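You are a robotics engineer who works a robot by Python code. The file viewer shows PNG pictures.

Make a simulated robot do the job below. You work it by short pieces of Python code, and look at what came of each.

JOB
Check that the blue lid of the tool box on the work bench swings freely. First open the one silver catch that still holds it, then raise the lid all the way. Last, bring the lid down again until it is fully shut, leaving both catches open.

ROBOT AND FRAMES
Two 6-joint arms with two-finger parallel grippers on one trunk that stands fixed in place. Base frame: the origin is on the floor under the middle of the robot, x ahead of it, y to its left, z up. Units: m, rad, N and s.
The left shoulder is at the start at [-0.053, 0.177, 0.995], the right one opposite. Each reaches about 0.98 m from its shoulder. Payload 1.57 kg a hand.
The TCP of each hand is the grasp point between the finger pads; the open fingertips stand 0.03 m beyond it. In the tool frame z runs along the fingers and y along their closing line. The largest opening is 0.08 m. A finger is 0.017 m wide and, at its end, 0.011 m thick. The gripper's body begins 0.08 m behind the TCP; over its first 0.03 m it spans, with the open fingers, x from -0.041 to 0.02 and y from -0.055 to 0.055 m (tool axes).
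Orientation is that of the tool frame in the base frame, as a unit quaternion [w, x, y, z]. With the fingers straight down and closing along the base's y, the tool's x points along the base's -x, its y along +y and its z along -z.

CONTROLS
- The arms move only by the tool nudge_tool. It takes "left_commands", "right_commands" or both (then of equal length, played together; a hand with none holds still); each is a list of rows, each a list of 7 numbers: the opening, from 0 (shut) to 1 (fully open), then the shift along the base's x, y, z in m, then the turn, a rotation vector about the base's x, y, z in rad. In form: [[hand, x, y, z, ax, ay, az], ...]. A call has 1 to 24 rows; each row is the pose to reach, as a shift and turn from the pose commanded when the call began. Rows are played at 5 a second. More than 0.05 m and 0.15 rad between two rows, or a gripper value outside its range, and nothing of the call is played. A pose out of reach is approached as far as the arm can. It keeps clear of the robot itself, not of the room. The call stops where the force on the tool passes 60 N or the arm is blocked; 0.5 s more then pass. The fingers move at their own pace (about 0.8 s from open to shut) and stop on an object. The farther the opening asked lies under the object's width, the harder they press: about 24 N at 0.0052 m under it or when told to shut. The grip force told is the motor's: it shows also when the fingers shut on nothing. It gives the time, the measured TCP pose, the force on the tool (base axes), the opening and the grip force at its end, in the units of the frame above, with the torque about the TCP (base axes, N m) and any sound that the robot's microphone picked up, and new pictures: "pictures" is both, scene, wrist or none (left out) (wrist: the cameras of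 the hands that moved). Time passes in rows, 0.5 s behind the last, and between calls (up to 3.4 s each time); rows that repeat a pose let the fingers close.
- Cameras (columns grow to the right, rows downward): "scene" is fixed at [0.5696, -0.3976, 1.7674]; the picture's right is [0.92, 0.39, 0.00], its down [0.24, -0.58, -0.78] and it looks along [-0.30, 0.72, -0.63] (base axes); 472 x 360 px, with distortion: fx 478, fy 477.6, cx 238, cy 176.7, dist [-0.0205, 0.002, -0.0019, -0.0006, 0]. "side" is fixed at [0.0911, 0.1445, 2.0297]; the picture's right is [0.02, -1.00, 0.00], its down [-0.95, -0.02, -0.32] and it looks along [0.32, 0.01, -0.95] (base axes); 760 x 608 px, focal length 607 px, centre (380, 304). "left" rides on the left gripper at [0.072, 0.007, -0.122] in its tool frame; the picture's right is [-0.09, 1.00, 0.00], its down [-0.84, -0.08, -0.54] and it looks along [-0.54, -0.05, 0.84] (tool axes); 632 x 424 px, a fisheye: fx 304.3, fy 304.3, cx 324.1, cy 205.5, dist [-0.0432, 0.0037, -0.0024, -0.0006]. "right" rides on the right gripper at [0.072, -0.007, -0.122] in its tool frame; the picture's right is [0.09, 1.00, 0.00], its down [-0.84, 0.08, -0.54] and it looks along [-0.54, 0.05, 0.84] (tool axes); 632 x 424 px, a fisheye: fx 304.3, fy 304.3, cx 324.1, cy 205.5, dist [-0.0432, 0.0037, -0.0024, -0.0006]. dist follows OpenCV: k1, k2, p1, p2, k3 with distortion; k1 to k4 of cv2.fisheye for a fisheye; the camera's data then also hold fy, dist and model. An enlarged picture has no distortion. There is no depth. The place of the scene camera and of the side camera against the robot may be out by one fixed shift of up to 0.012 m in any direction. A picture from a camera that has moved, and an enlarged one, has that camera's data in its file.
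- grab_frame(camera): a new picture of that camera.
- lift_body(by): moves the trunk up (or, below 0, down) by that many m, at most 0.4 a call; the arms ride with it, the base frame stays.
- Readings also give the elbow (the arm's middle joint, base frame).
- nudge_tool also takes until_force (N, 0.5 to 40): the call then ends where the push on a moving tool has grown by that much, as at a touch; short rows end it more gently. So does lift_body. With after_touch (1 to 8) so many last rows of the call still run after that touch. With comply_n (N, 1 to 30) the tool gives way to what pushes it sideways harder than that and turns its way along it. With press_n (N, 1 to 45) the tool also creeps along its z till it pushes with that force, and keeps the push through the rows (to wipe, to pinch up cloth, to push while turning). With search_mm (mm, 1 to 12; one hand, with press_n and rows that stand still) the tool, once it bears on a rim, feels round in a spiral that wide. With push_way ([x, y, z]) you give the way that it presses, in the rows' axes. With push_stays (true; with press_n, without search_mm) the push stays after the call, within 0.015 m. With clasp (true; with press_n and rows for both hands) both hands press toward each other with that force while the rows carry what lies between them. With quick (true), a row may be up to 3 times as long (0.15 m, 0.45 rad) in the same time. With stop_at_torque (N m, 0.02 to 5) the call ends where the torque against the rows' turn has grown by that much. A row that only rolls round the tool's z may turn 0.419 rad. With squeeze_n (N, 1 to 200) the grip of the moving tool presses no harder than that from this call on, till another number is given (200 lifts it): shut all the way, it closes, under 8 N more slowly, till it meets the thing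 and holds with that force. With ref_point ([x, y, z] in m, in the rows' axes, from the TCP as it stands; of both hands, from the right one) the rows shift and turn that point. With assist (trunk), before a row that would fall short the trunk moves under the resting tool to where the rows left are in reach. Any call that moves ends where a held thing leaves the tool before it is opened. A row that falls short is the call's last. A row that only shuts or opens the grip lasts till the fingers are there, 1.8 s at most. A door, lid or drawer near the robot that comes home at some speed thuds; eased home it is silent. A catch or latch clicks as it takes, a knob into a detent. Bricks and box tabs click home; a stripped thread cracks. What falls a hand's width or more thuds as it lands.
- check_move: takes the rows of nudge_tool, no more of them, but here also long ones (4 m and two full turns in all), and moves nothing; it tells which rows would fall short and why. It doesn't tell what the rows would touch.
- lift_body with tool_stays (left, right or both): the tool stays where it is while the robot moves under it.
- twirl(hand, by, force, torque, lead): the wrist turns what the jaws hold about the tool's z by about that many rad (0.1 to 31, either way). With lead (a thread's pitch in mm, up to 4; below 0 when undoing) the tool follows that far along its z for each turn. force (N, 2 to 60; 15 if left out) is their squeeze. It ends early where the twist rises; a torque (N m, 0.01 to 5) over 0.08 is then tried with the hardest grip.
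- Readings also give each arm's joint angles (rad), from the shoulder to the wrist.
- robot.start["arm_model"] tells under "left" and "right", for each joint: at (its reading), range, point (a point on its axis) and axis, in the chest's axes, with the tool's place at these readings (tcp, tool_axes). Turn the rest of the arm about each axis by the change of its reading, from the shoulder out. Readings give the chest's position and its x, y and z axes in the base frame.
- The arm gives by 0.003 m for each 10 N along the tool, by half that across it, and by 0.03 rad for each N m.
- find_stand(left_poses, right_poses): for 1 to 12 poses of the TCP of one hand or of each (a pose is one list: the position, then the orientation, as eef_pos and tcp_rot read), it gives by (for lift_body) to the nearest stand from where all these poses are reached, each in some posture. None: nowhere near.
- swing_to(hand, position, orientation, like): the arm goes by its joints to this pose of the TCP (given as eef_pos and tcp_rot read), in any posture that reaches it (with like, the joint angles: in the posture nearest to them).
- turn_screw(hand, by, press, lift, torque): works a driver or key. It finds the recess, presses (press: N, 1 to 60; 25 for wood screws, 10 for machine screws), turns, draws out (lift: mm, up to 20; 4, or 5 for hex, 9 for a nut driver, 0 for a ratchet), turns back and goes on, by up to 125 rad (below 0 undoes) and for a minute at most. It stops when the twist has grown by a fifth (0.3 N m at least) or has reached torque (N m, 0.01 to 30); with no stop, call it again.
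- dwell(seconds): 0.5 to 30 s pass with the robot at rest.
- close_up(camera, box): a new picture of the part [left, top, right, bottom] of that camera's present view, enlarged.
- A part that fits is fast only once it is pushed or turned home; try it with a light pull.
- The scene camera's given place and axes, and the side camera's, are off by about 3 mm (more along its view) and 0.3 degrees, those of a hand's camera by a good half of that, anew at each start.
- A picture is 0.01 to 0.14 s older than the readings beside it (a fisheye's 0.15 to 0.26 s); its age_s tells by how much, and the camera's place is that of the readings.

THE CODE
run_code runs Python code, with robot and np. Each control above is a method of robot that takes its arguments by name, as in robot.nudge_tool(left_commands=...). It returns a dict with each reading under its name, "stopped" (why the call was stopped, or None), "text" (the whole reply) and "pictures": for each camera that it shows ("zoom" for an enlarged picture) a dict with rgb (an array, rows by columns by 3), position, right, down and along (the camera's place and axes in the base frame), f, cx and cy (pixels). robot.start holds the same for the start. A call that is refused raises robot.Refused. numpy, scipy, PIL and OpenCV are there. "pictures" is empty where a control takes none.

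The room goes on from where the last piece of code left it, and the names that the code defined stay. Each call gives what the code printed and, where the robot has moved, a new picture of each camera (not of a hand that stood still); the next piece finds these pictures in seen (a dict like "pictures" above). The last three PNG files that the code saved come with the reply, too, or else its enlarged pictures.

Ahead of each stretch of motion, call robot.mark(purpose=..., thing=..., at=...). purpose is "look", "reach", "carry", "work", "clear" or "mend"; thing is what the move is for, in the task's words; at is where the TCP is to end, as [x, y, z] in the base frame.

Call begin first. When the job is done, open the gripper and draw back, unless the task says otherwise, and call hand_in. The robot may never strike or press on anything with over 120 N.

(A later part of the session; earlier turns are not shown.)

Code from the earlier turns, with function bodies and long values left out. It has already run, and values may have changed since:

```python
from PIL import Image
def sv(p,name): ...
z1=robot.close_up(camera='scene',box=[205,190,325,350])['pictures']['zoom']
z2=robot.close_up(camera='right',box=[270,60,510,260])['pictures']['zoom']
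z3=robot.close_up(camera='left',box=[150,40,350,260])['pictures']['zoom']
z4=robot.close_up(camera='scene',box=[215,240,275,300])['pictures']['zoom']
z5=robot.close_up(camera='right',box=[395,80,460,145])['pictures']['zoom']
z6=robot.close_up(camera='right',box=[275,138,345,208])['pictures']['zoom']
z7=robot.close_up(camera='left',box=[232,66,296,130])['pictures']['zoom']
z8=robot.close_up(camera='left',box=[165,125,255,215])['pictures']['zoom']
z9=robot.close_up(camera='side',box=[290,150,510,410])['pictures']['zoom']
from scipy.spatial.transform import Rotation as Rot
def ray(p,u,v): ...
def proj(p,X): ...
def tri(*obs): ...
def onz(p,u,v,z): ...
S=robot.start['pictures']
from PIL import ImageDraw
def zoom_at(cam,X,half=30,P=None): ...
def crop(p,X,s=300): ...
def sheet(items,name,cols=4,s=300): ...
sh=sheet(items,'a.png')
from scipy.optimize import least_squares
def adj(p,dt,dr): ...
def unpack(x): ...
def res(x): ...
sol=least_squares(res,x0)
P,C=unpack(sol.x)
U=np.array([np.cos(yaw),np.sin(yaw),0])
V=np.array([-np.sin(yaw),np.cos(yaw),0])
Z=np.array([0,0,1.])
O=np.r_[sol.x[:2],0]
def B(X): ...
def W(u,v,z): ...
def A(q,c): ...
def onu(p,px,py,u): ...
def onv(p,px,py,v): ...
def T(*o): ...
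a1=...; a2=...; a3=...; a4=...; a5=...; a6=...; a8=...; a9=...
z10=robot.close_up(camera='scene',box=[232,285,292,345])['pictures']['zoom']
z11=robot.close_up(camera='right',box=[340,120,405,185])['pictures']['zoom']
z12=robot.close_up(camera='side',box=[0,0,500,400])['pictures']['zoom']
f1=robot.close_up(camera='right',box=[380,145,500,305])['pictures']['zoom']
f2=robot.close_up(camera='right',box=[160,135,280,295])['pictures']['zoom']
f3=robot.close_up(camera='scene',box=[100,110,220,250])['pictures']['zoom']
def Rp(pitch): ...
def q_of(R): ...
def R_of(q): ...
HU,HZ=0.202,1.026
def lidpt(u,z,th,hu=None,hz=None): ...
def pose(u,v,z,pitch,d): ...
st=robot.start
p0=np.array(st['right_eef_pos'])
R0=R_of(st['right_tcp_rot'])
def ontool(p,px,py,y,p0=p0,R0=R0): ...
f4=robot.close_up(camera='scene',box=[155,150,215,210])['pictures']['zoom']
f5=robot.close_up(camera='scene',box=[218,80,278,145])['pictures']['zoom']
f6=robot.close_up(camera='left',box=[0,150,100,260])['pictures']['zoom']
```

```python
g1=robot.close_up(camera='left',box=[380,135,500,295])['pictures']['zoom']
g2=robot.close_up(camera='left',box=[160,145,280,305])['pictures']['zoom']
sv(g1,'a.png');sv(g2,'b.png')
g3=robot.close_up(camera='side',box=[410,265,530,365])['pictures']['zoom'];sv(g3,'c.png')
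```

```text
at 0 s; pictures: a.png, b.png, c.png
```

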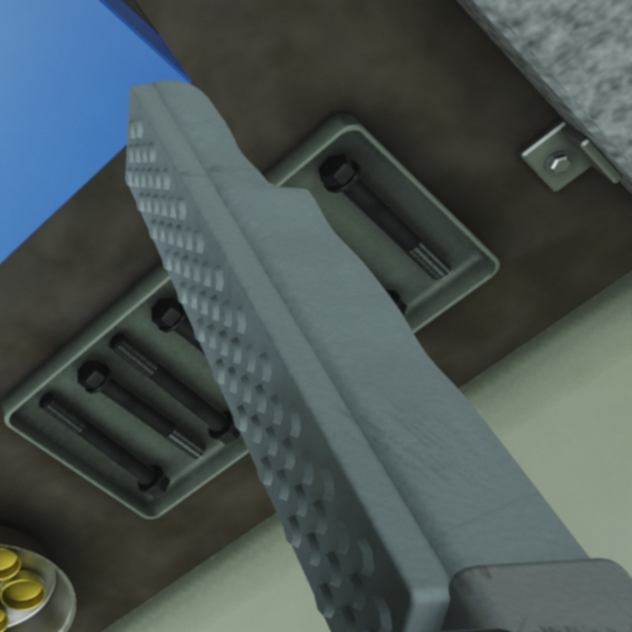

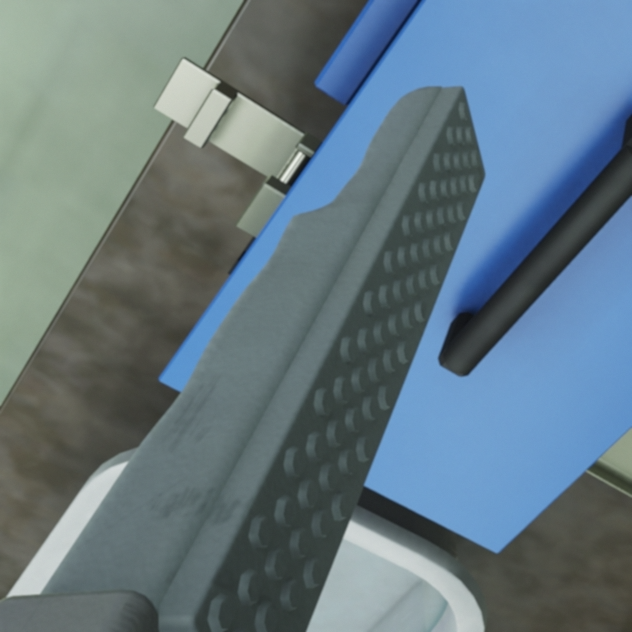

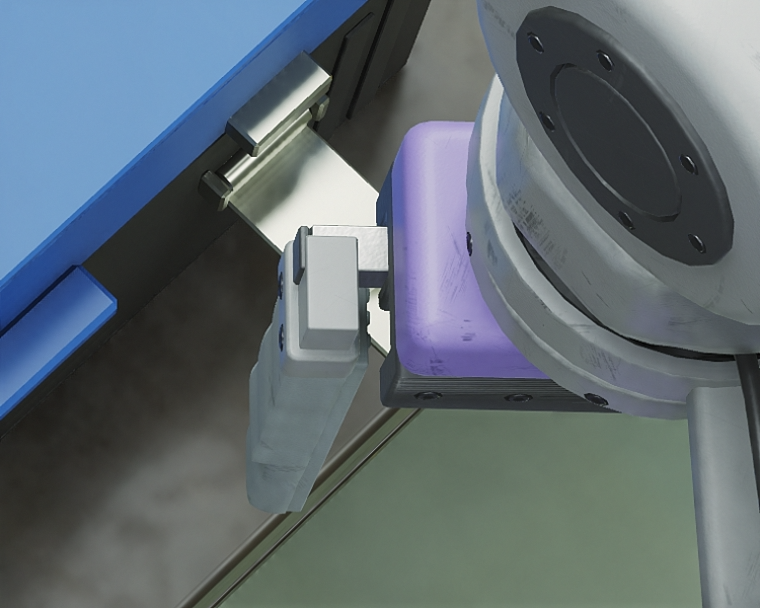

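```python
pl0=np.array(st['left_eef_pos']);Rl0=R_of(st['left_tcp_rot'])
fobs=[('right',1,1,'right',f1,(132,72)),('right',-1,1,'right',f1,(109,160)),('right',1,-1,'right',f2,(464,65)),('right',-1,-1,'right',f2,(469,164)),
('right',1,1,'scene',f4,(180.5,262.5)),('right',-1,1,'scene',f4,(239,278.5)),('right',1,1,'side',g3,(301,511)),
('left',1,1,'scene',f5,(260,184)),('left',-1,1,'scene',f5,(305.5,194)),
('left',1,1,'left',g1,(131,86)),('left',-1,1,'left',g1,(125,182)),('left',1,-1,'left',g2,(462,86)),('left',-1,-1,'left',g2,(486,177))]
for h,sx,sy,c,q,p in fobs:
    print(h,sx,sy,c,ontool(A(q,c),*p,sy*0.041,*( (p0,R0) if h=='right' else (pl0,Rl0))))
n0=len(sol.x)
def res2(x):
    r=list(res(x[:n0]));P,C=unpack(x[:n0]);xc,w,yf,zt=x[n0:]
    for h,sx,sy,c,q,p in fobs:
        pp,RR=(p0,R0) if h=='right' else (pl0,Rl0)
        X=pp+RR.apply([xc+sx*w/2,sy*yf,zt]);o,d=ray(adj(q,*C[c]),*p);e=X-o;e=e-d*(e@d);r+=list(e/0.0005)
    r+=[xc/0.005,(w-0.017)/0.001,(yf-0.0405)/0.001,(zt-0.03)/0.004]
    return np.array(r)
sol2=least_squares(res2,np.r_[sol.x,0,0.017,0.041,0.03]);P2,C2=unpack(sol2.x[:n0])
print(sol2.cost,sol2.x[:9],sol2.x[n0:]);print(C2)
cov=np.linalg.inv(sol2.jac.T@sol2.jac);print('sd',np.sqrt(np.diag(cov))[:9],np.sqrt(np.diag(cov))[n0:])
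for k in P2: print(k,B(P2[k]))
```

```text
right 1 1 right [0.01   0.041  0.0289]
right -1 1 right [-0.0067  0.041   0.0294]
right 1 -1 right [ 0.0107 -0.041   0.0271]
right -1 -1 right [-0.0064 -0.041   0.0275]
right 1 1 scene [0.0091 0.041  0.0257]
right -1 1 scene [-0.007   0.041   0.0254]
right 1 1 side [0.0087 0.041  0.0309]
left 1 1 scene [0.0083 0.041  0.0279]
left -1 1 scene [-0.0078  0.041   0.0279]
left 1 1 left [0.0062 0.041  0.0311]
left -1 1 left [-0.0118  0.041   0.0323]
left 1 -1 left [ 0.0093 -0.041   0.0241]
left -1 -1 left [-0.0074 -0.041   0.0247]
17.686351766423307 [ 0.4005  0.1178  1.0814  0.7885  0.3996  0.199  -0.0025  0.0081  0.0063] [0.0008 0.0166 0.0409 0.0275]
{'scene': (array([-0.0017,  0.0094,  0.0056]), array([0.008 , 0.0005, 0.0075])), 'side': (array([-0.0037,  0.0079,  0.0078]), array([0.0018, 0.0008, 0.0018])), 'left': (array([-0.0024,  0.0012, -0.001 ]), array([-0.0015, -0.0011,  0.0013])), 'right': (array([ 0.0026, -0.0007,  0.0005]), array([0.0007, 0.0003, 0.0003]))}
sd [0.0013 0.0005 0.0017 0.0016 0.0013 0.0007 0.0024 0.0021 0.0029] [0.0011 0.0003 0.0003 0.0013]
FL [0.0003 0.2001 1.0814]
FR [ 0.0011 -0.1995  1.0814]
BL [0.1993 0.2005 1.0814]
BR [ 0.2001 -0.1991  1.0814]
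cBL [-0.0174  0.1296  0.9928]
cTL [-0.0163  0.13    1.0691]
cTR [-0.0159  0.0949  1.0692]
kL [-0.0107 -0.0963  1.0359]
kR [-0.0103 -0.1281  1.0363]
lipL [-0.0165  0.0346  1.0349]
lipR [-0.0169 -0.0341  1.0349]
oHL [-0.0565 -0.0961  0.9922]
oHL2 [-0.047  -0.0955  0.9934]
oHR [-0.0566 -0.1294  0.9949]
oHR2 [-0.0472 -0.1295  0.9949]
oTL [-0.0768 -0.0952  0.9847]
oTR [-0.0769 -0.1298  0.9856]
at 0 s; pictures: none, as the robot has not moved
```

```python
from scipy.spatial.transform import Slerp
C=C2;P=P2
yaw=sol2.x[3];U=np.array([np.cos(yaw),np.sin(yaw),0]);V=np.array([-np.sin(yaw),np.cos(yaw),0]);O=np.r_[sol2.x[:2],0]
for k in ('cTL','cTR','lipL','lipR','oTL'): print(k,B(P[k]))
dtR=R0.inv().apply(C['right'][0]);drR=R0.inv().apply(C['right'][1])
last=st
cmd=[p0.copy(),R0]
def AR(q,r=None):
    R=R_of((r or last)['right_tcp_rot']);return adj(q,R.apply(dtR),R.apply(drR))
def rows_of(path,base=None):
    bp,bR=base or cmd
    return [[float(g)]+list(map(float,p-bp))+list(map(float,(R*bR.inv()).as_rotvec())) for g,p,R in path]
def ease(n): t=np.arange(1,n+1)/n;return t*t*(3-2*t)
def line(a,b,g0,g1,n):
    sl=Slerp([0,1],Rot.concatenate([a[1],b[1]]))
    return [(g0+(g1-g0)*s,a[0]+(b[0]-a[0])*s,sl(s)) for s in ease(n)]
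def vB(f): f=np.array(f);return np.array([f@U,f@V,f[2]])
def show(r):
    R=R_of(r['right_tcp_rot']);z=R.apply([0,0,1])
    print('stopped',r['stopped'],'| tcp',B(r['right_eef_pos']),'pitch %.1f'%np.degrees(np.arctan2(-z[2],z@U)),'y',vB(R.apply([0,1,0])),'| F',vB(r['right_ft_force']),'T',vB(r['right_ft_torque']),'| w',r['right_gripper_width'],r['right_grasp_force'])
def go(path,**kw):
    global last
    r=robot.nudge_tool(right_commands=rows_of(path),**kw);last=r
    if r['stopped'] is None: cmd[:]=[path[-1][1].copy(),path[-1][2]]
    else: cmd[:]=[np.array(r['right_eef_pos']),R_of(r['right_tcp_rot'])]
    show(r);return r
CV=0.1119
pre=pose(-0.0165,CV,1.056,50,0.019+0.035)
path=line(cmd,pre,1,0.72,14)
print(robot.check_move(right_commands=rows_of(path))['text'])
PU,PZ=-0.007,0.999
def catchpt(phi,u=-0.0165,z=1.056): return lidpt(u,z,-phi,PU,PZ)
test=[(0.7,*pre)]
for phi in (0,30,60,92):
    u,z=catchpt(phi);test.append((0.7,*pose(u,CV,z,50-40*phi/92,0.019)))
test.append((1,*pose(-0.07,CV,1.035,5,0.019)))
test.append((1,*pose(-0.06,0,1.035,0,0.021)))
for th in range(0,121,10):
    u,z=lidpt(-0.0135,1.035,th);test.append((1,*pose(u,0,z,min(30,th*0.33),0.021)))
print(robot.check_move(right_commands=rows_of(test))['text'])
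```

```text
cTL [-0.0167  0.1297  1.0691]
cTR [-0.0164  0.0946  1.0692]
lipL [-0.0171  0.0343  1.0349]
lipR [-0.0176 -0.0343  1.0349]
oTL [-0.0776 -0.0953  0.9847]
every row is in reach
right hand would fall short: row 6, 18, 19, 20 (row 6: the arm can't take that pose from this posture; short by 0.007 m and 0.017 rad; another posture of the arm reaches the last pose; with assist the robot looks for a place from which the rows are in reach)
at 0 s; pictures: scene, side
```

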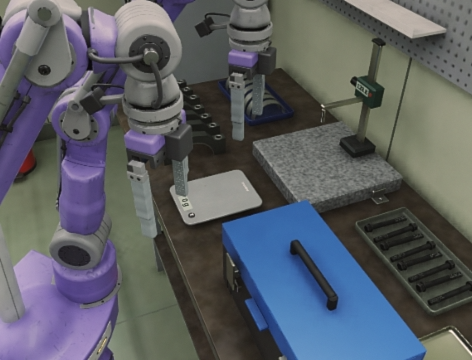

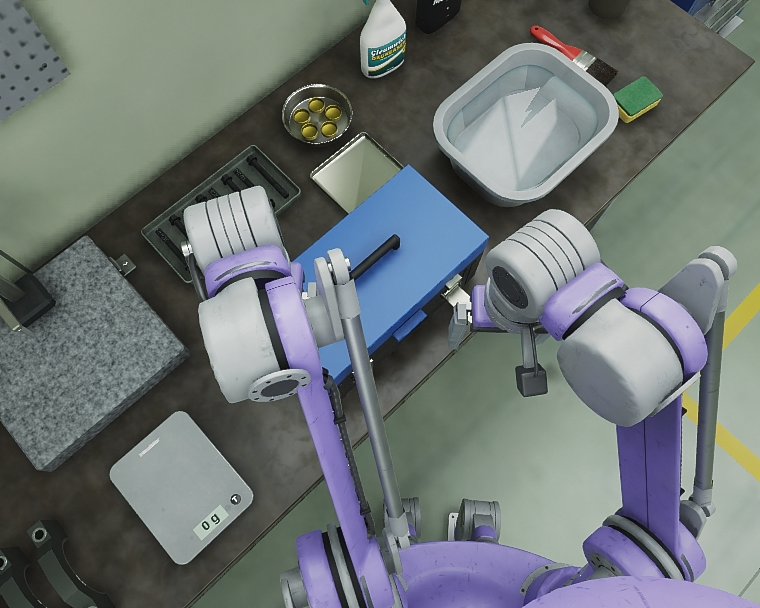

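```python
def chk(th,pit):
    t=[(1,*pose(-0.06,0,1.06,15,0.021))]
    for s in (0.3,0.6,0.8,1):
        u,z=lidpt(-0.0135,1.035,th*s);t.append((1,*pose(u,0,z,pit*s,0.021)))
    return robot.check_move(right_commands=rows_of(t))['text']
for th in (90,100,105,110,115,120):
    for pit in (0,10,20,25,30,40):
        print(th,pit,chk(th,pit)[:230])
```

```text
90 0 every row is in reach
90 10 every row is in reach
90 20 every row is in reach
90 25 every row is in reach
90 30 every row is in reach
90 40 every row is in reach
100 0 every row is in reach
100 10 every row is in reach
100 20 every row is in reach
100 25 every row is in reach
100 30 every row is in reach
100 40 every row is in reach
105 0 every row is in reach
105 10 every row is in reach
105 20 every row is in reach
105 25 every row is in reach
105 30 every row is in reach
105 40 every row is in reach
110 0 every row is in reach
110 10 every row is in reach
110 20 every row is in reach
110 25 every row is in reach
110 30 every row is in reach
110 40 right hand would fall short: row 5 (row 5: the arm is stretched; short by 0.008 m and 0.017 rad; the last pose is in reach with the trunk moved by 0.05 m; with assist the robot looks for a place from which the rows are in reach)
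115 0 every row is in reach
115 10 every row is in reach
115 20 every row is in reach
115 25 every row is in reach
115 30 every row is in reach
115 40 right hand would fall short: row 5 (row 5: the arm is stretched; short by 0.018 m and 0.035 rad; the last pose is in reach with the trunk moved by 0.05 m; with assist the robot looks for a place from which the rows are in reach)
120 0 every row is in reach
120 10 every row is in reach
120 20 every row is in reach
120 25 every row is in reach
120 30 every row is in reach
120 40 right hand would fall short: row 5 (row 5: the arm is stretched; short by 0.028 m and 0.052 rad; the last pose is in reach with the trunk moved by 0.05 m; with assist the robot looks for a place from which the rows are in reach)
at 0 s; pictures: scene, side
```

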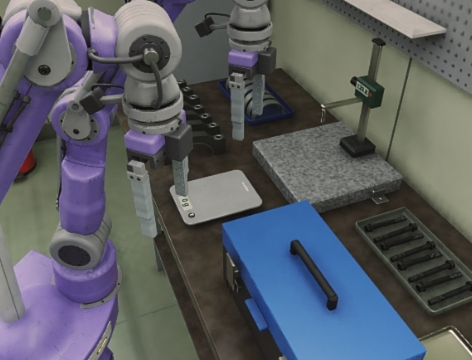

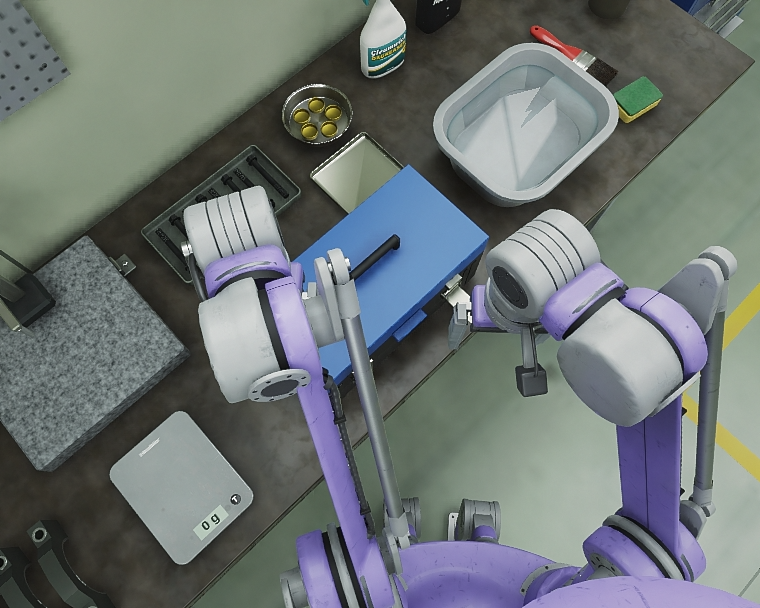

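```python
def arc_test(p0_,pmax,ths):
    return [(1,*pose(lidpt(-0.0135,1.035,th)[0],0,lidpt(-0.0135,1.035,th)[1],min(pmax,p0_+(pmax-p0_)*th/90),0.021)) for th in ths]
for p0_ in (0,5,10):
    t=[(1,*pose(-0.05,0,1.035,p0_,0.021))]+arc_test(p0_,30,range(0,121,10))
    print(p0_,robot.check_move(right_commands=rows_of(t))['text'])
for pe,pl in ((10,5),(15,5),(20,5),(20,0)):
    t=[(0.7,*pre)]
    for phi in (0,30,60,75,92):
        u,z=catchpt(phi);t.append((0.7,*pose(u,CV,z,50-(50-pe)*phi/92,0.019)))
    t.append((1,*pose(-0.065,CV,1.035,pe,0.019)))
    t.append((1,*pose(-0.06,CV/2,1.04,(pe+pl)/2,0.019)))
    t.append((1,*pose(-0.045,0,1.035,pl,0.021)))
    t+=arc_test(pl,30,range(0,121,10))
    print(pe,pl,robot.check_move(right_commands=rows_of(t))['text'])
```

```text
0 every row is in reach
5 every row is in reach
10 every row is in reach
10 5 right hand would fall short: row 8, 9 (row 8: the arm can't take that pose from this posture; short by 0.043 m and 0.035 rad; another posture of the arm reaches the last pose; with assist the robot looks for a place from which the rows are in reach)
15 5 every row is in reach
20 5 every row is in reach
20 0 every row is in reach
at 0 s; pictures: scene, side
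```

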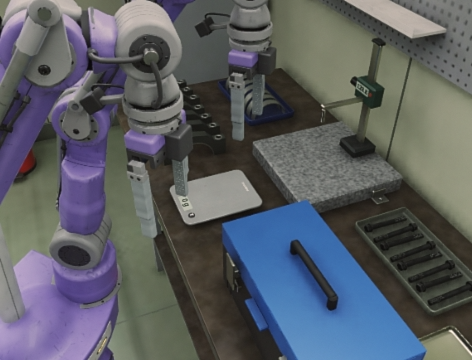

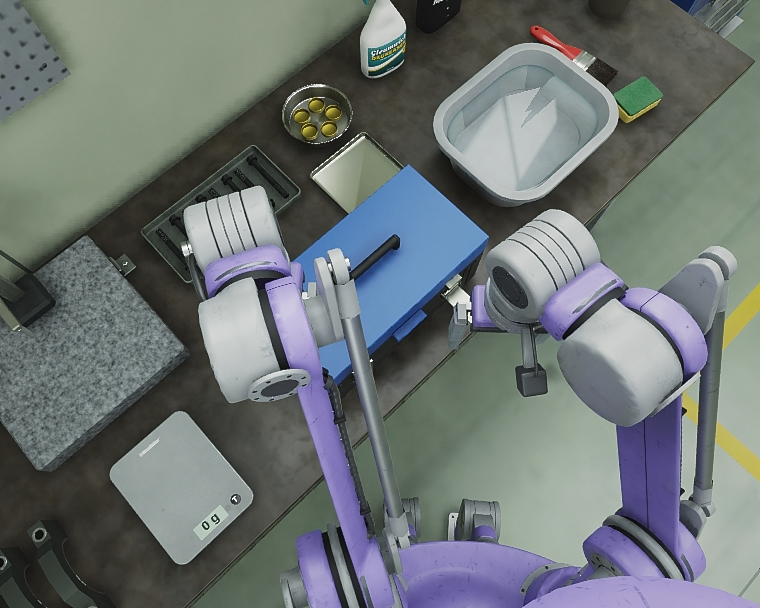

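```python
CP=55
pre=pose(-0.0165,CV,1.057,CP,0.019+0.035)
grasp=pose(-0.0165,CV,1.057,CP,0.019)
robot.mark(purpose='reach',thing='closed silver catch',at=list(map(float,grasp[0])))
r=go(line(cmd,pre,1,0.72,14))
print(r['text'])
```

```text
stopped None | tcp [-0.049   0.113   1.1002] pitch 55.4 y [ 0.0032  1.     -0.0045] | F [ 0.4939 -0.3551  0.3   ] T [ 0.0353 -0.0072 -0.01  ] | w 0.0591 0.0
time_s: 3.1
left_eef_pos: [0.3049, 0.2793, 1.3473]
left_tcp_rot: [0.0, -0.001, 1.0, 0.001]
left_ft_force: [-0.2, -0.1, 0.1]
left_ft_torque: [-0.01, 0.0, 0.02]
left_gripper_width: 0.0802
left_grasp_force: 0.0
left_joint angles: [0.358, 0.105, 0.0, 0.522, 0.049, 1.44, -0.361]
left_elbow: [0.0281, 0.1862, 1.3303]
right_eef_pos: [0.2858, 0.1627, 1.1002]
right_tcp_rot: [0.276, -0.366, 0.882, 0.112]
right_ft_force: [0.6, 0.1, 0.3]
right_ft_torque: [0.03, 0.02, -0.01]
right_gripper_width: 0.0591
right_grasp_force: 0.0
right_joint angles: [-0.881, -0.265, 0.0, 1.609, -0.187, 0.88, 0.131]
right_elbow: [-0.0657, -0.2429, 1.3303]
right joints allow a turn about the tool's z of: [2.793, -3.142]
trunk travel left (down, up): [-0.278, 0.05]
chest position: [-0.0824, 0.0001, 0.9993]
chest axes: [[0.9902, 0.0, -0.1395], [0.0, 1.0, -0.0001], [0.1395, 0.0001, 0.9902]]
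at 3 s; pictures: scene, right, side
```

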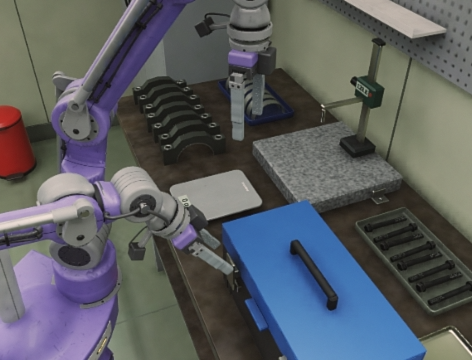

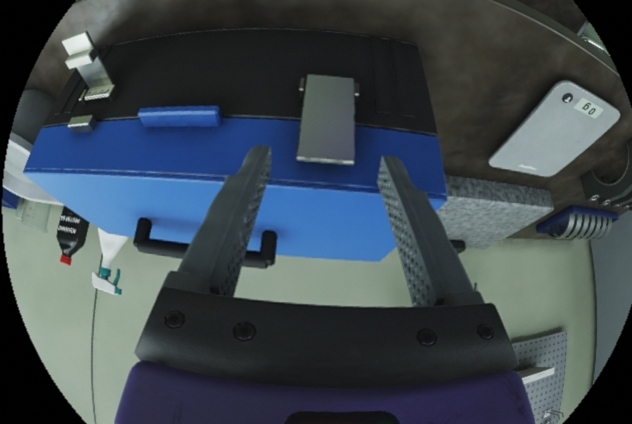

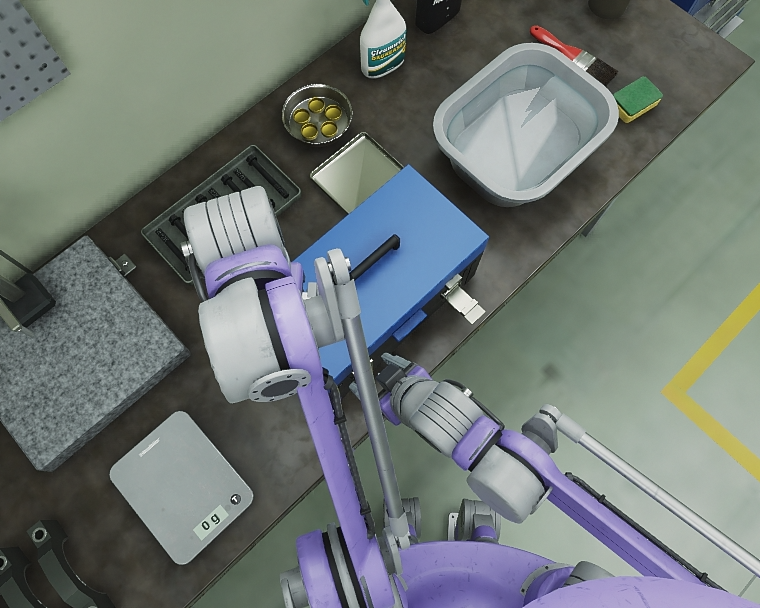

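```python
def overlay(q,ptsB,name,scale=1):
    im=Image.fromarray(q['rgb']);
    if scale!=1: im=im.resize((im.width*scale,im.height*scale),Image.LANCZOS)
    d=ImageDraw.Draw(im)
    for b in ptsB:
        x,y=proj(q,W(*b))[0]*scale;d.ellipse([x-2,y-2,x+2,y+2],fill=(255,0,0))
    im.save(name)
h1=AR(robot.close_up(camera='right',box=[250,55,410,215])['pictures']['zoom'])
h2=AR(robot.close_up(camera='right',box=[125,75,235,165])['pictures']['zoom'])
mp=[B(P[k]) for k in P]+[(0,v,1.0814) for v in np.arange(-.2,.2,.02)]+[(0,v,1.025) for v in np.arange(-.2,.2,.02)]
overlay(h1,mp,'a.png');overlay(h2,mp,'b.png')
h3=A(robot.close_up(camera='left',box=[190,20,310,140])['pictures']['zoom'],'left');overlay(h3,mp,'c.png')
```

```text
at 3 s; pictures: a.png, b.png, c.png
```

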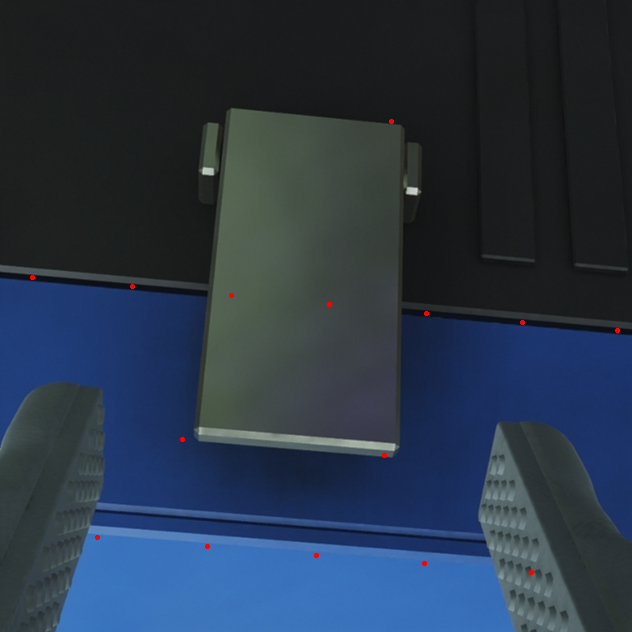

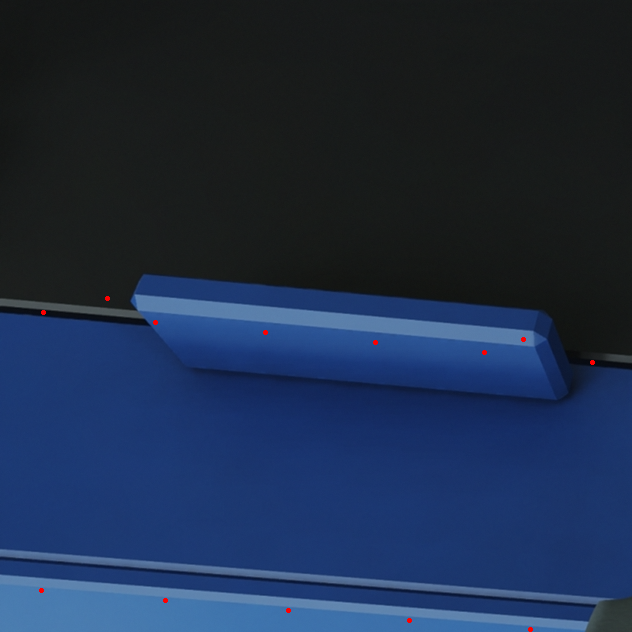

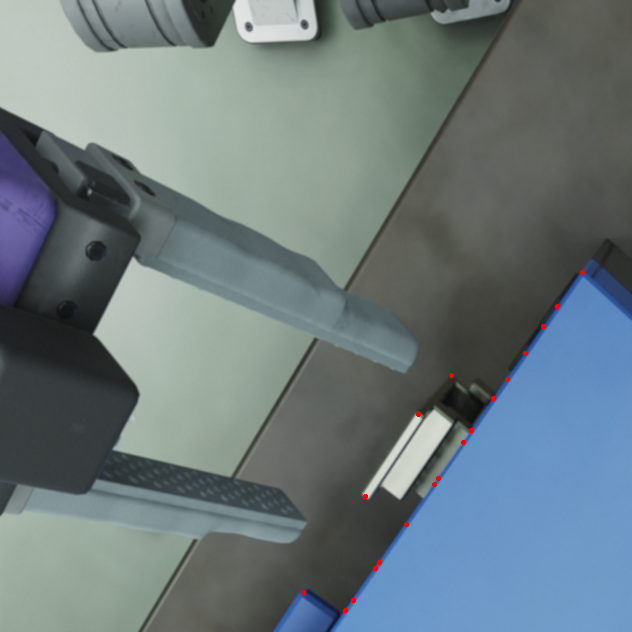

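```python
def fingpts(r=None):
    r=r or last;p=np.array(r['right_eef_pos']);R=R_of(r['right_tcp_rot']);w=r['right_gripper_width']/2+0.0008
    return [B(p+R.apply([0.0008+sx*0.0083,sy*w,zz])) for sx in(1,-1) for sy in (1,-1) for zz in (0.0275,)]
overlay(h3,mp+fingpts(),'a.png',2)
h4=A(robot.close_up(camera='scene',box=[195,230,275,300])['pictures']['zoom'],'scene');overlay(h4,mp+fingpts(),'b.png',2)
print(onu(h1,197,437,-0.0165),onu(h1,397,452,-0.0165),onu(h1,229,108,-0.0175),onu(h1,403,125,-0.0175))
print(onu(h2,132,301,-0.0175),onu(h2,542,338,-0.0175))
print(T((h1,197,437),(A(z7,'left'),209,425)),T((h1,397,452),(A(z7,'left'),324,251)))
print(T((h1,197,437),(A(z5,'right'),271,443)),T((h1,397,452),(A(z5,'right'),451,312)))
print('pivot block',onu(h1,210,123,-0.012),onu(h1,208,171,-0.012))
print(proj(h1,[W(*b) for b in fingpts()]))
```

```text
[-0.0165  0.0971  1.0685] [-0.0165  0.1319  1.0681] [-0.0175  0.0968  0.9932] [-0.0175  0.1318  0.9931]
[-0.0175 -0.0304  1.0348] [-0.0175  0.0375  1.0346]
(array([-0.0167,  0.0959,  1.0691]), array([0.0013, 0.0013])) (array([-0.017 ,  0.1307,  1.0689]), array([0.0012, 0.0012]))
(array([-0.0153,  0.0959,  1.0675]), array([0.0011, 0.0011])) (array([-0.0161,  0.131 ,  1.0678]), array([0.0009, 0.0009]))
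pivot block [-0.012   0.0929  0.9919] [-0.012   0.0936  1.0046]
[[496.784  401.0436]
 [ 95.3189 366.6429]
 [476.5211 497.9987]
 [ 96.3382 467.2525]]
at 3 s; pictures: a.png, b.png
```

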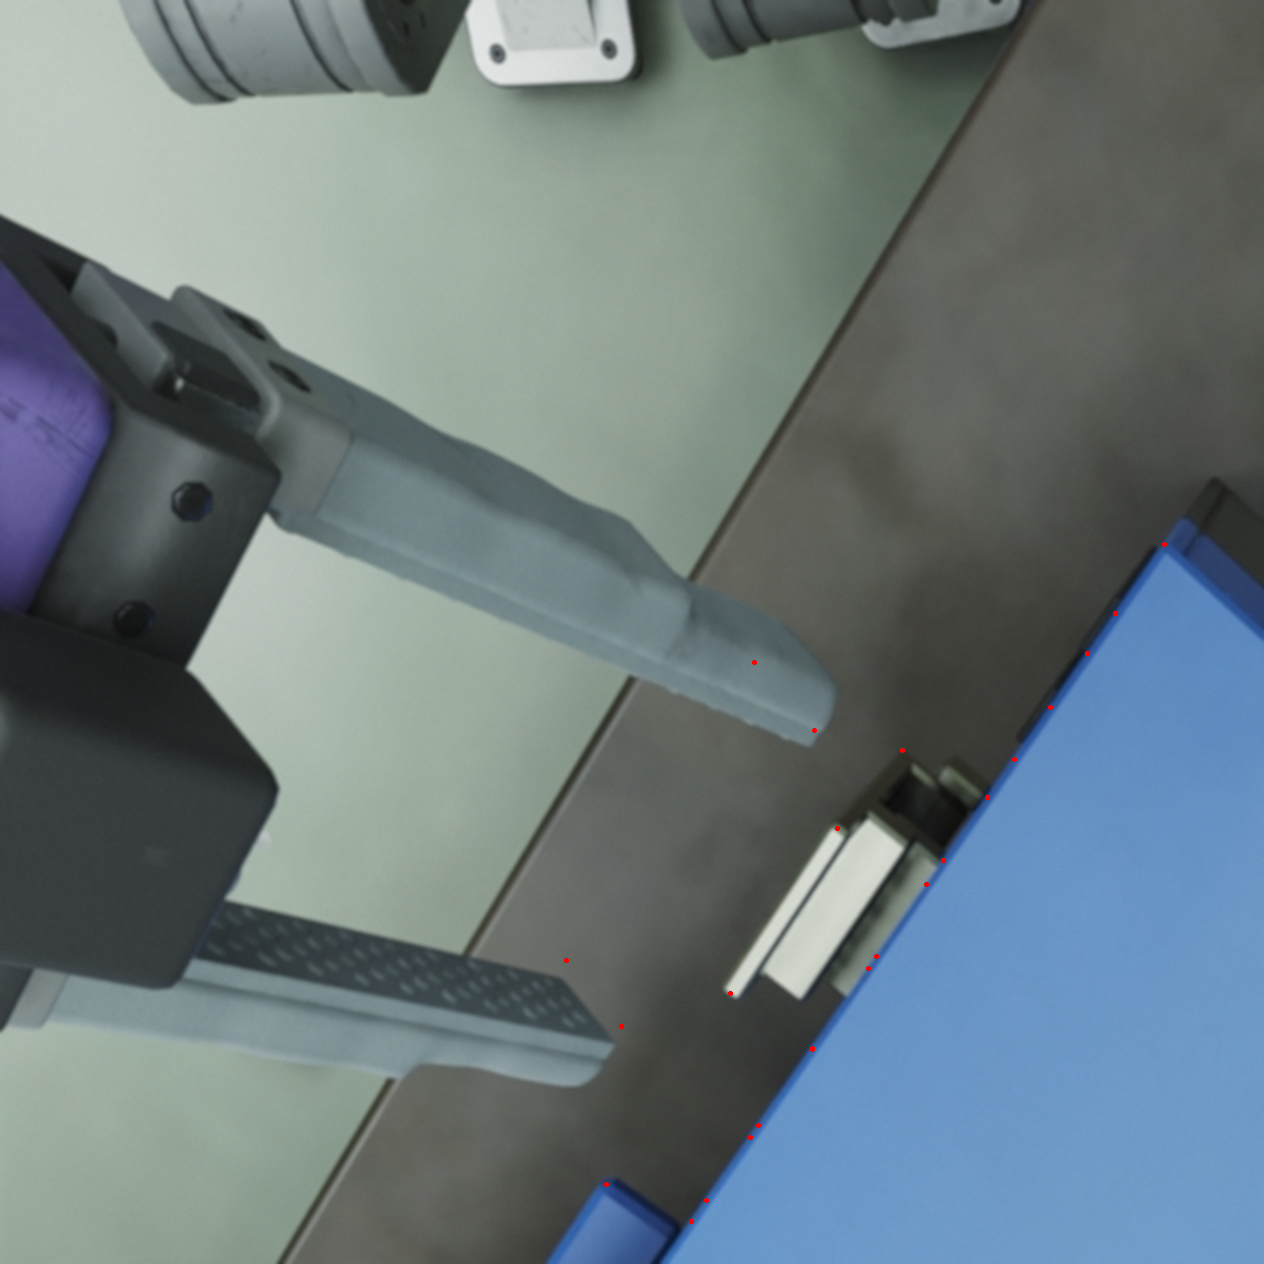

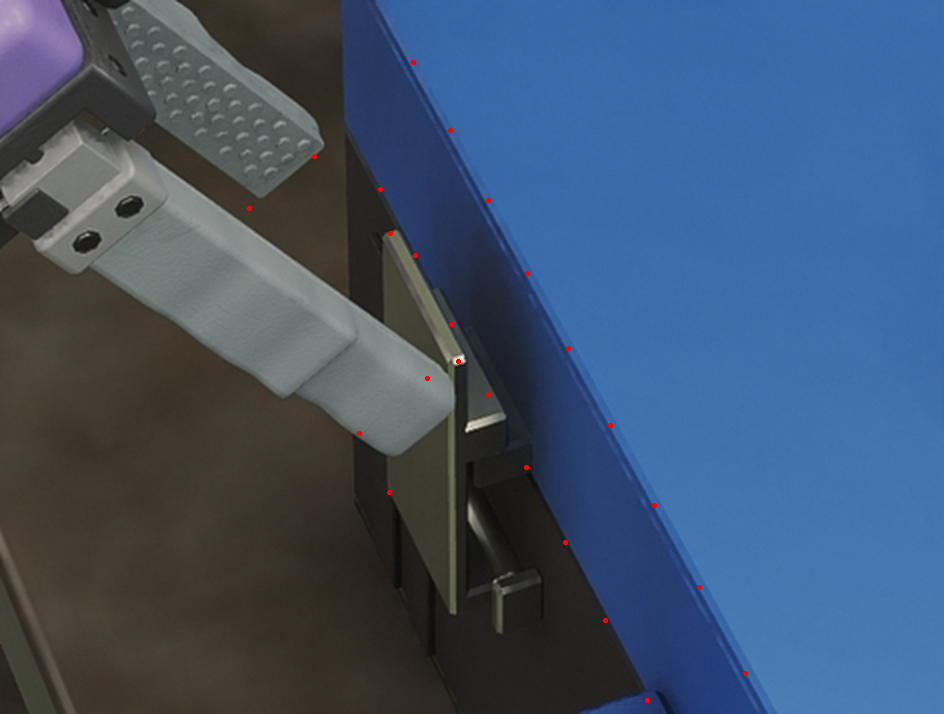

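```python
gq=robot.grab_frame(camera='right');print(gq['text'])
def camM(q): return np.stack([q['right'],q['down'],q['along']],1)
Rc_t=R0.inv()*Rot.from_matrix(camM(S['right']));pc_t=R0.inv().apply(S['right']['position']-p0)
print(pc_t)
def pose_from_cam(q):
    R=Rot.from_matrix(camM(q))*Rc_t.inv();return q['position']-R.apply(pc_t),R
pp,RR=pose_from_cam(gq['pictures']['right'])
print(B(pp),B(cmd[0]),vB((RR*cmd[1].inv()).as_rotvec()))
for p,sy in (((499,422),1),((479,521),1),((102,388),-1),((104,482),-1)):
    x=ontool(h1,*p,sy*0.0303,pp,RR);print(x,B(pp+RR.apply(x)))
print(T((h1,479,521),(h3,405,373),(h4,162,74)),T((h1,102,388),(h3,280,488.5)),T((h1,104,484),(h3,307,521)))
```

```text
taken
[ 0.074  -0.007  -0.1235]
[-0.0456  0.114   1.1019] [-0.0475  0.1119  1.1012] [-0.0019  0.0041 -0.0045]
[0.0097 0.0303 0.0268] [-0.0382  0.1442  1.0743]
[-0.0072  0.0303  0.026 ] [-0.0247  0.1442  1.0846]
[ 0.0098 -0.0303  0.0261] [-0.0389  0.0836  1.0748]
[-0.0068 -0.0303  0.0279] [-0.0243  0.0836  1.0829]
(array([-0.026 ,  0.1424,  1.0851]), array([0.0014, 0.0008, 0.0009])) (array([-0.0402,  0.0825,  1.0763]), array([0.0015, 0.0015])) (array([-0.0268,  0.0825,  1.0852]), array([0.0016, 0.0016]))
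at 3 s; pictures: none, as the robot has not moved
```

```python
D=0.017
PU,PZ=-0.007,0.9985
def cpose(phi):
    u,z=lidpt(-0.0165,1.057,-phi,PU,PZ);return pose(u,CV+0.0003,z,CP-30*phi/92,D)
grasp=cpose(0)
path=line(cmd,grasp,0.72,0.62,5)+[(0,*grasp)]
r=go(path)
if r['stopped'] is None and 0.028<r['right_gripper_width']<0.038:
    robot.mark(purpose='work',thing='closed silver catch',at=list(map(float,cpose(92)[0])))
    r=go([(0,*cpose(a)) for a in (2,5,9,14,19,24)])
    print(r['text'])
```

```text
stopped None | tcp [-0.0275  0.1145  1.0705] pitch 55.1 y [-0.0007  1.     -0.0007] | F [-0.3551 -0.4939  0.1   ] T [ 0.0494 -0.0355  0.11  ] | w 0.0359 23.8
stopped None | tcp [-0.0523  0.1126  1.0619] pitch 46.6 y [-0.0026  1.      0.0012] | F [3.5373 0.5548 2.5   ] T [-0.0222 -0.3323  0.06  ] | w 0.0359 24.3
time_s: 6.6
left_eef_pos: [0.3048, 0.2795, 1.3472]
left_tcp_rot: [0.0, -0.001, 1.0, 0.001]
left_ft_force: [-0.3, 0.5, -0.4]
left_ft_torque: [0.01, 0.0, 0.02]
left_gripper_width: 0.0802
left_grasp_force: 0.2
left_joint angles: [0.358, 0.105, 0.0, 0.522, 0.049, 1.44, -0.361]
left_elbow: [0.0281, 0.1862, 1.3303]
right_eef_pos: [0.2838, 0.1601, 1.0619]
right_tcp_rot: [0.341, -0.358, 0.858, 0.143]
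right_ft_force: [2.1, 2.9, 2.5]
right_ft_torque: [0.22, -0.25, 0.06]
right_gripper_width: 0.0359
right_grasp_force: 24.3
right_joint angles: [-0.864, -0.314, 0.0, 1.794, -0.19, 0.726, 0.12]
right_elbow: [-0.0747, -0.2559, 1.3257]
right joints allow a turn about the tool's z of: [2.793, -3.142]
trunk travel left (down, up): [-0.278, 0.05]
chest position: [-0.0824, 0.0003, 0.9992]
chest axes: [[0.9902, 0.0, -0.1395], [0.0, 1.0, -0.0003], [0.1395, 0.0003, 0.9902]]
at 7 s; pictures: scene, right, side
```

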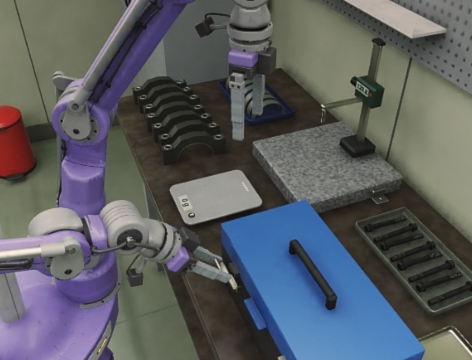

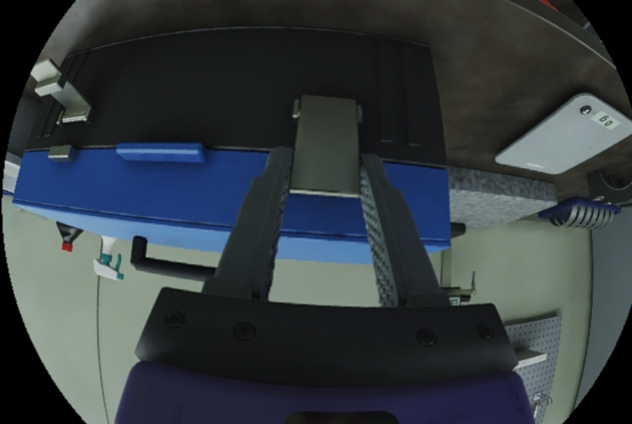

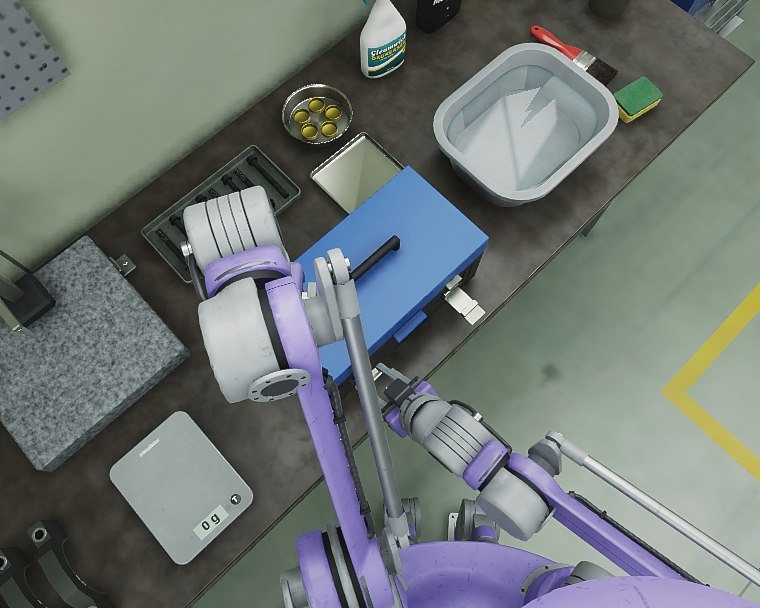

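```python
h3=A(robot.close_up(camera='left',box=[190,20,310,140])['pictures']['zoom'],'left');overlay(h3,mp,'a.png')
h4=A(robot.close_up(camera='scene',box=[195,220,275,310])['pictures']['zoom'],'scene');overlay(h4,mp,'b.png',2)
h5=A(robot.close_up(camera='side',box=[310,150,510,410])['pictures']['zoom'],'side');overlay(h5,mp,'c.png')
```

```text
at 7 s; pictures: a.png, b.png, c.png
```

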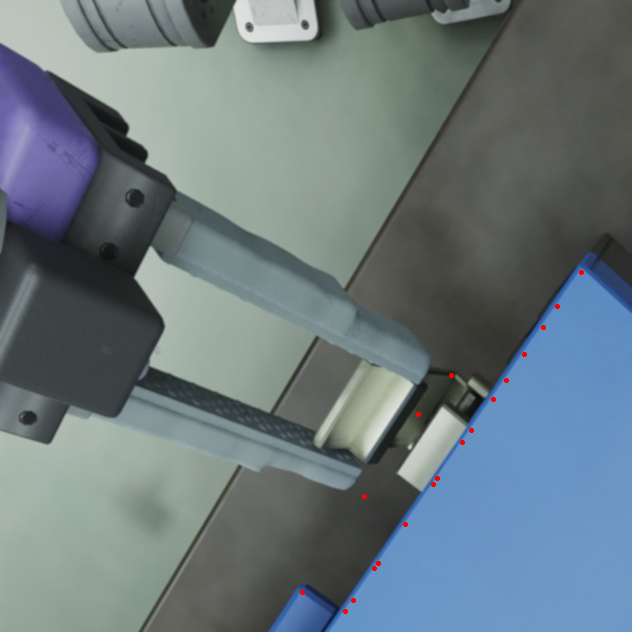

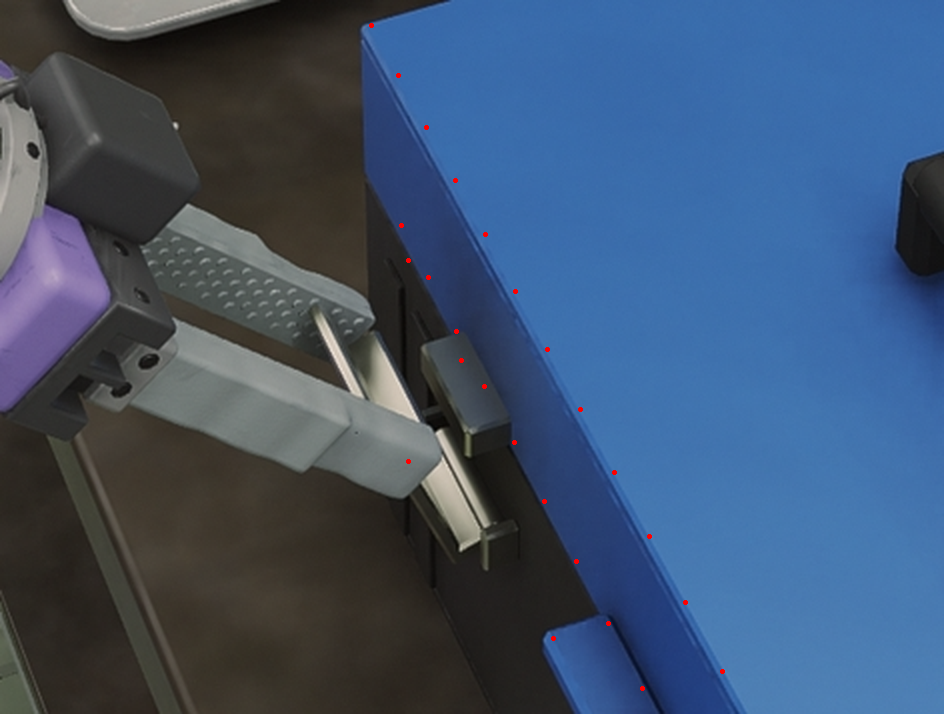

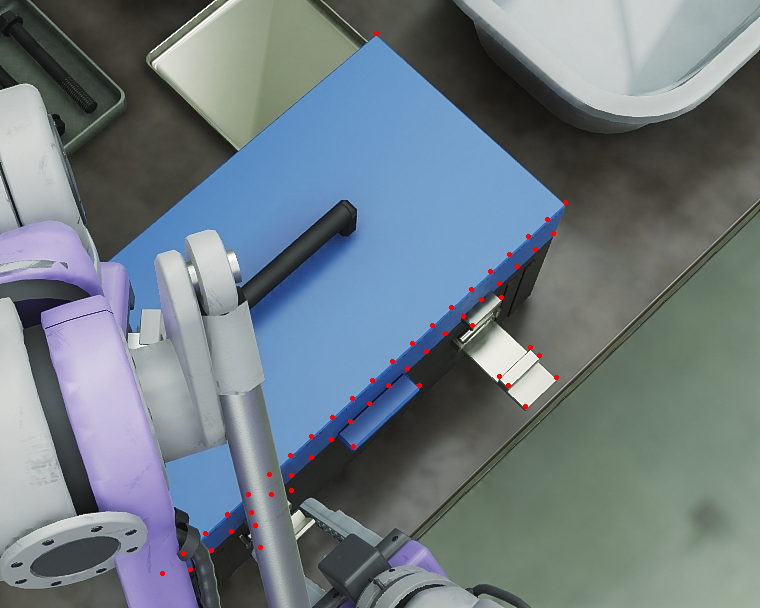

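```python
u24,z24=lidpt(-0.0165,1.057,-24,PU,PZ)
PU2=PU-0.002
def cpose2(phi):
    u,z=lidpt(u24,z24,-(phi-24),PU2,PZ);return pose(u,CV+0.0003,z,CP-30*phi/92,D)
path=[(0,*cpose2(a)) for a in (27,32,39,46,53,60,67,74,80,85,89,92,93)]
print(robot.check_move(right_commands=rows_of(path))['text'])
r=go(path,squeeze_n=10)
print(r['text'])
```

```text
every row is in reach
stopped None | tcp [-0.0842  0.1134  0.995 ] pitch 24.7 y [-0.002   1.      0.0005] | F [-4.6691 -0.6928  1.1   ] T [-0.0215 -0.0777 -0.2   ] | w 0.0358 10.1
time_s: 9.6
left_eef_pos: [0.3043, 0.2787, 1.3476]
left_tcp_rot: [0.0, -0.001, 1.0, 0.001]
left_ft_force: [0.0, -0.8, 0.5]
left_ft_torque: [0.0, -0.04, -0.04]
left_gripper_width: 0.0802
left_grasp_force: 0.0
left_joint angles: [0.358, 0.105, 0.0, 0.522, 0.049, 1.44, -0.361]
left_elbow: [0.0281, 0.1862, 1.3303]
right_eef_pos: [0.2607, 0.138, 0.995]
right_tcp_rot: [0.498, -0.324, 0.777, 0.208]
right_ft_force: [-2.8, -3.8, 1.1]
right_ft_torque: [0.04, -0.07, -0.2]
right_gripper_width: 0.0358
right_grasp_force: 10.1
right_joint angles: [-0.827, -0.291, 0.0, 2.313, -0.223, 0.339, 0.131]
right_elbow: [-0.0723, -0.2474, 1.3315]
right joints allow a turn about the tool's z of: [2.793, -3.142]
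trunk travel left (down, up): [-0.278, 0.05]
chest position: [-0.0828, -0.0004, 0.9992]
chest axes: [[0.9903, 0.0, -0.1391], [0.0, 1.0, 0.0004], [0.1391, -0.0004, 0.9903]]
at 10 s; pictures: scene, right, side
```

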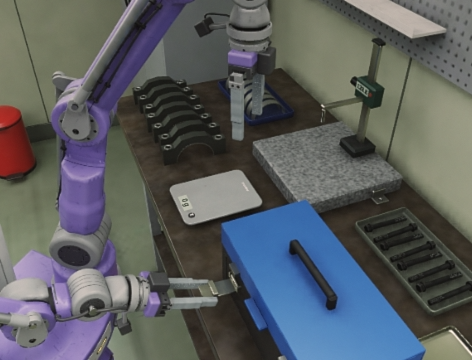

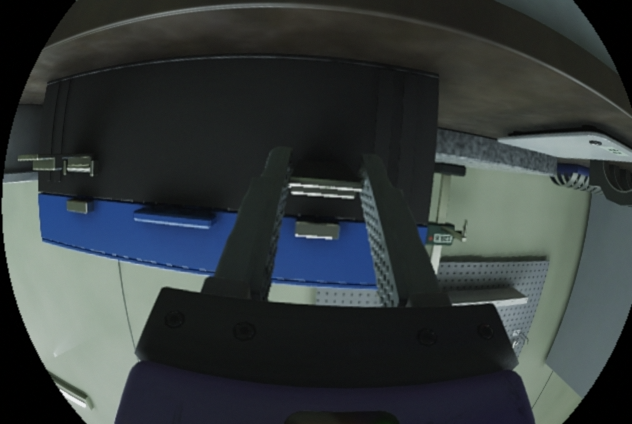

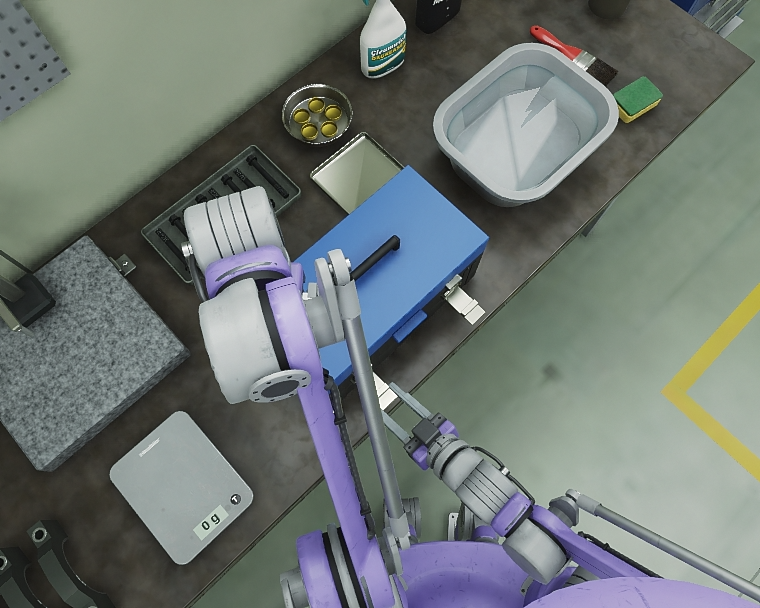

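```python
def fixed(cam,box):
    q=robot.close_up(camera=cam,box=box)['pictures']['zoom']
    if cam=='left':
        q=dict(q)
        for a in('position','right','down','along'): q[a]=S['left'][a]
    return A(q,cam)
k1=fixed('left',[165,40,325,200]);overlay(k1,mp+[(-0.0776,0.0953,0.985),(-0.0776,0.13,0.985)],'a.png',2)
k2=fixed('side',[385,215,505,345]);overlay(k2,mp,'b.png')
k3=fixed('scene',[180,210,290,340]);overlay(k3,mp+[(-0.0776,0.0953,0.985),(-0.0776,0.13,0.985)],'c.png',2)
```

```text
at 10 s; pictures: a.png, b.png, c.png
```

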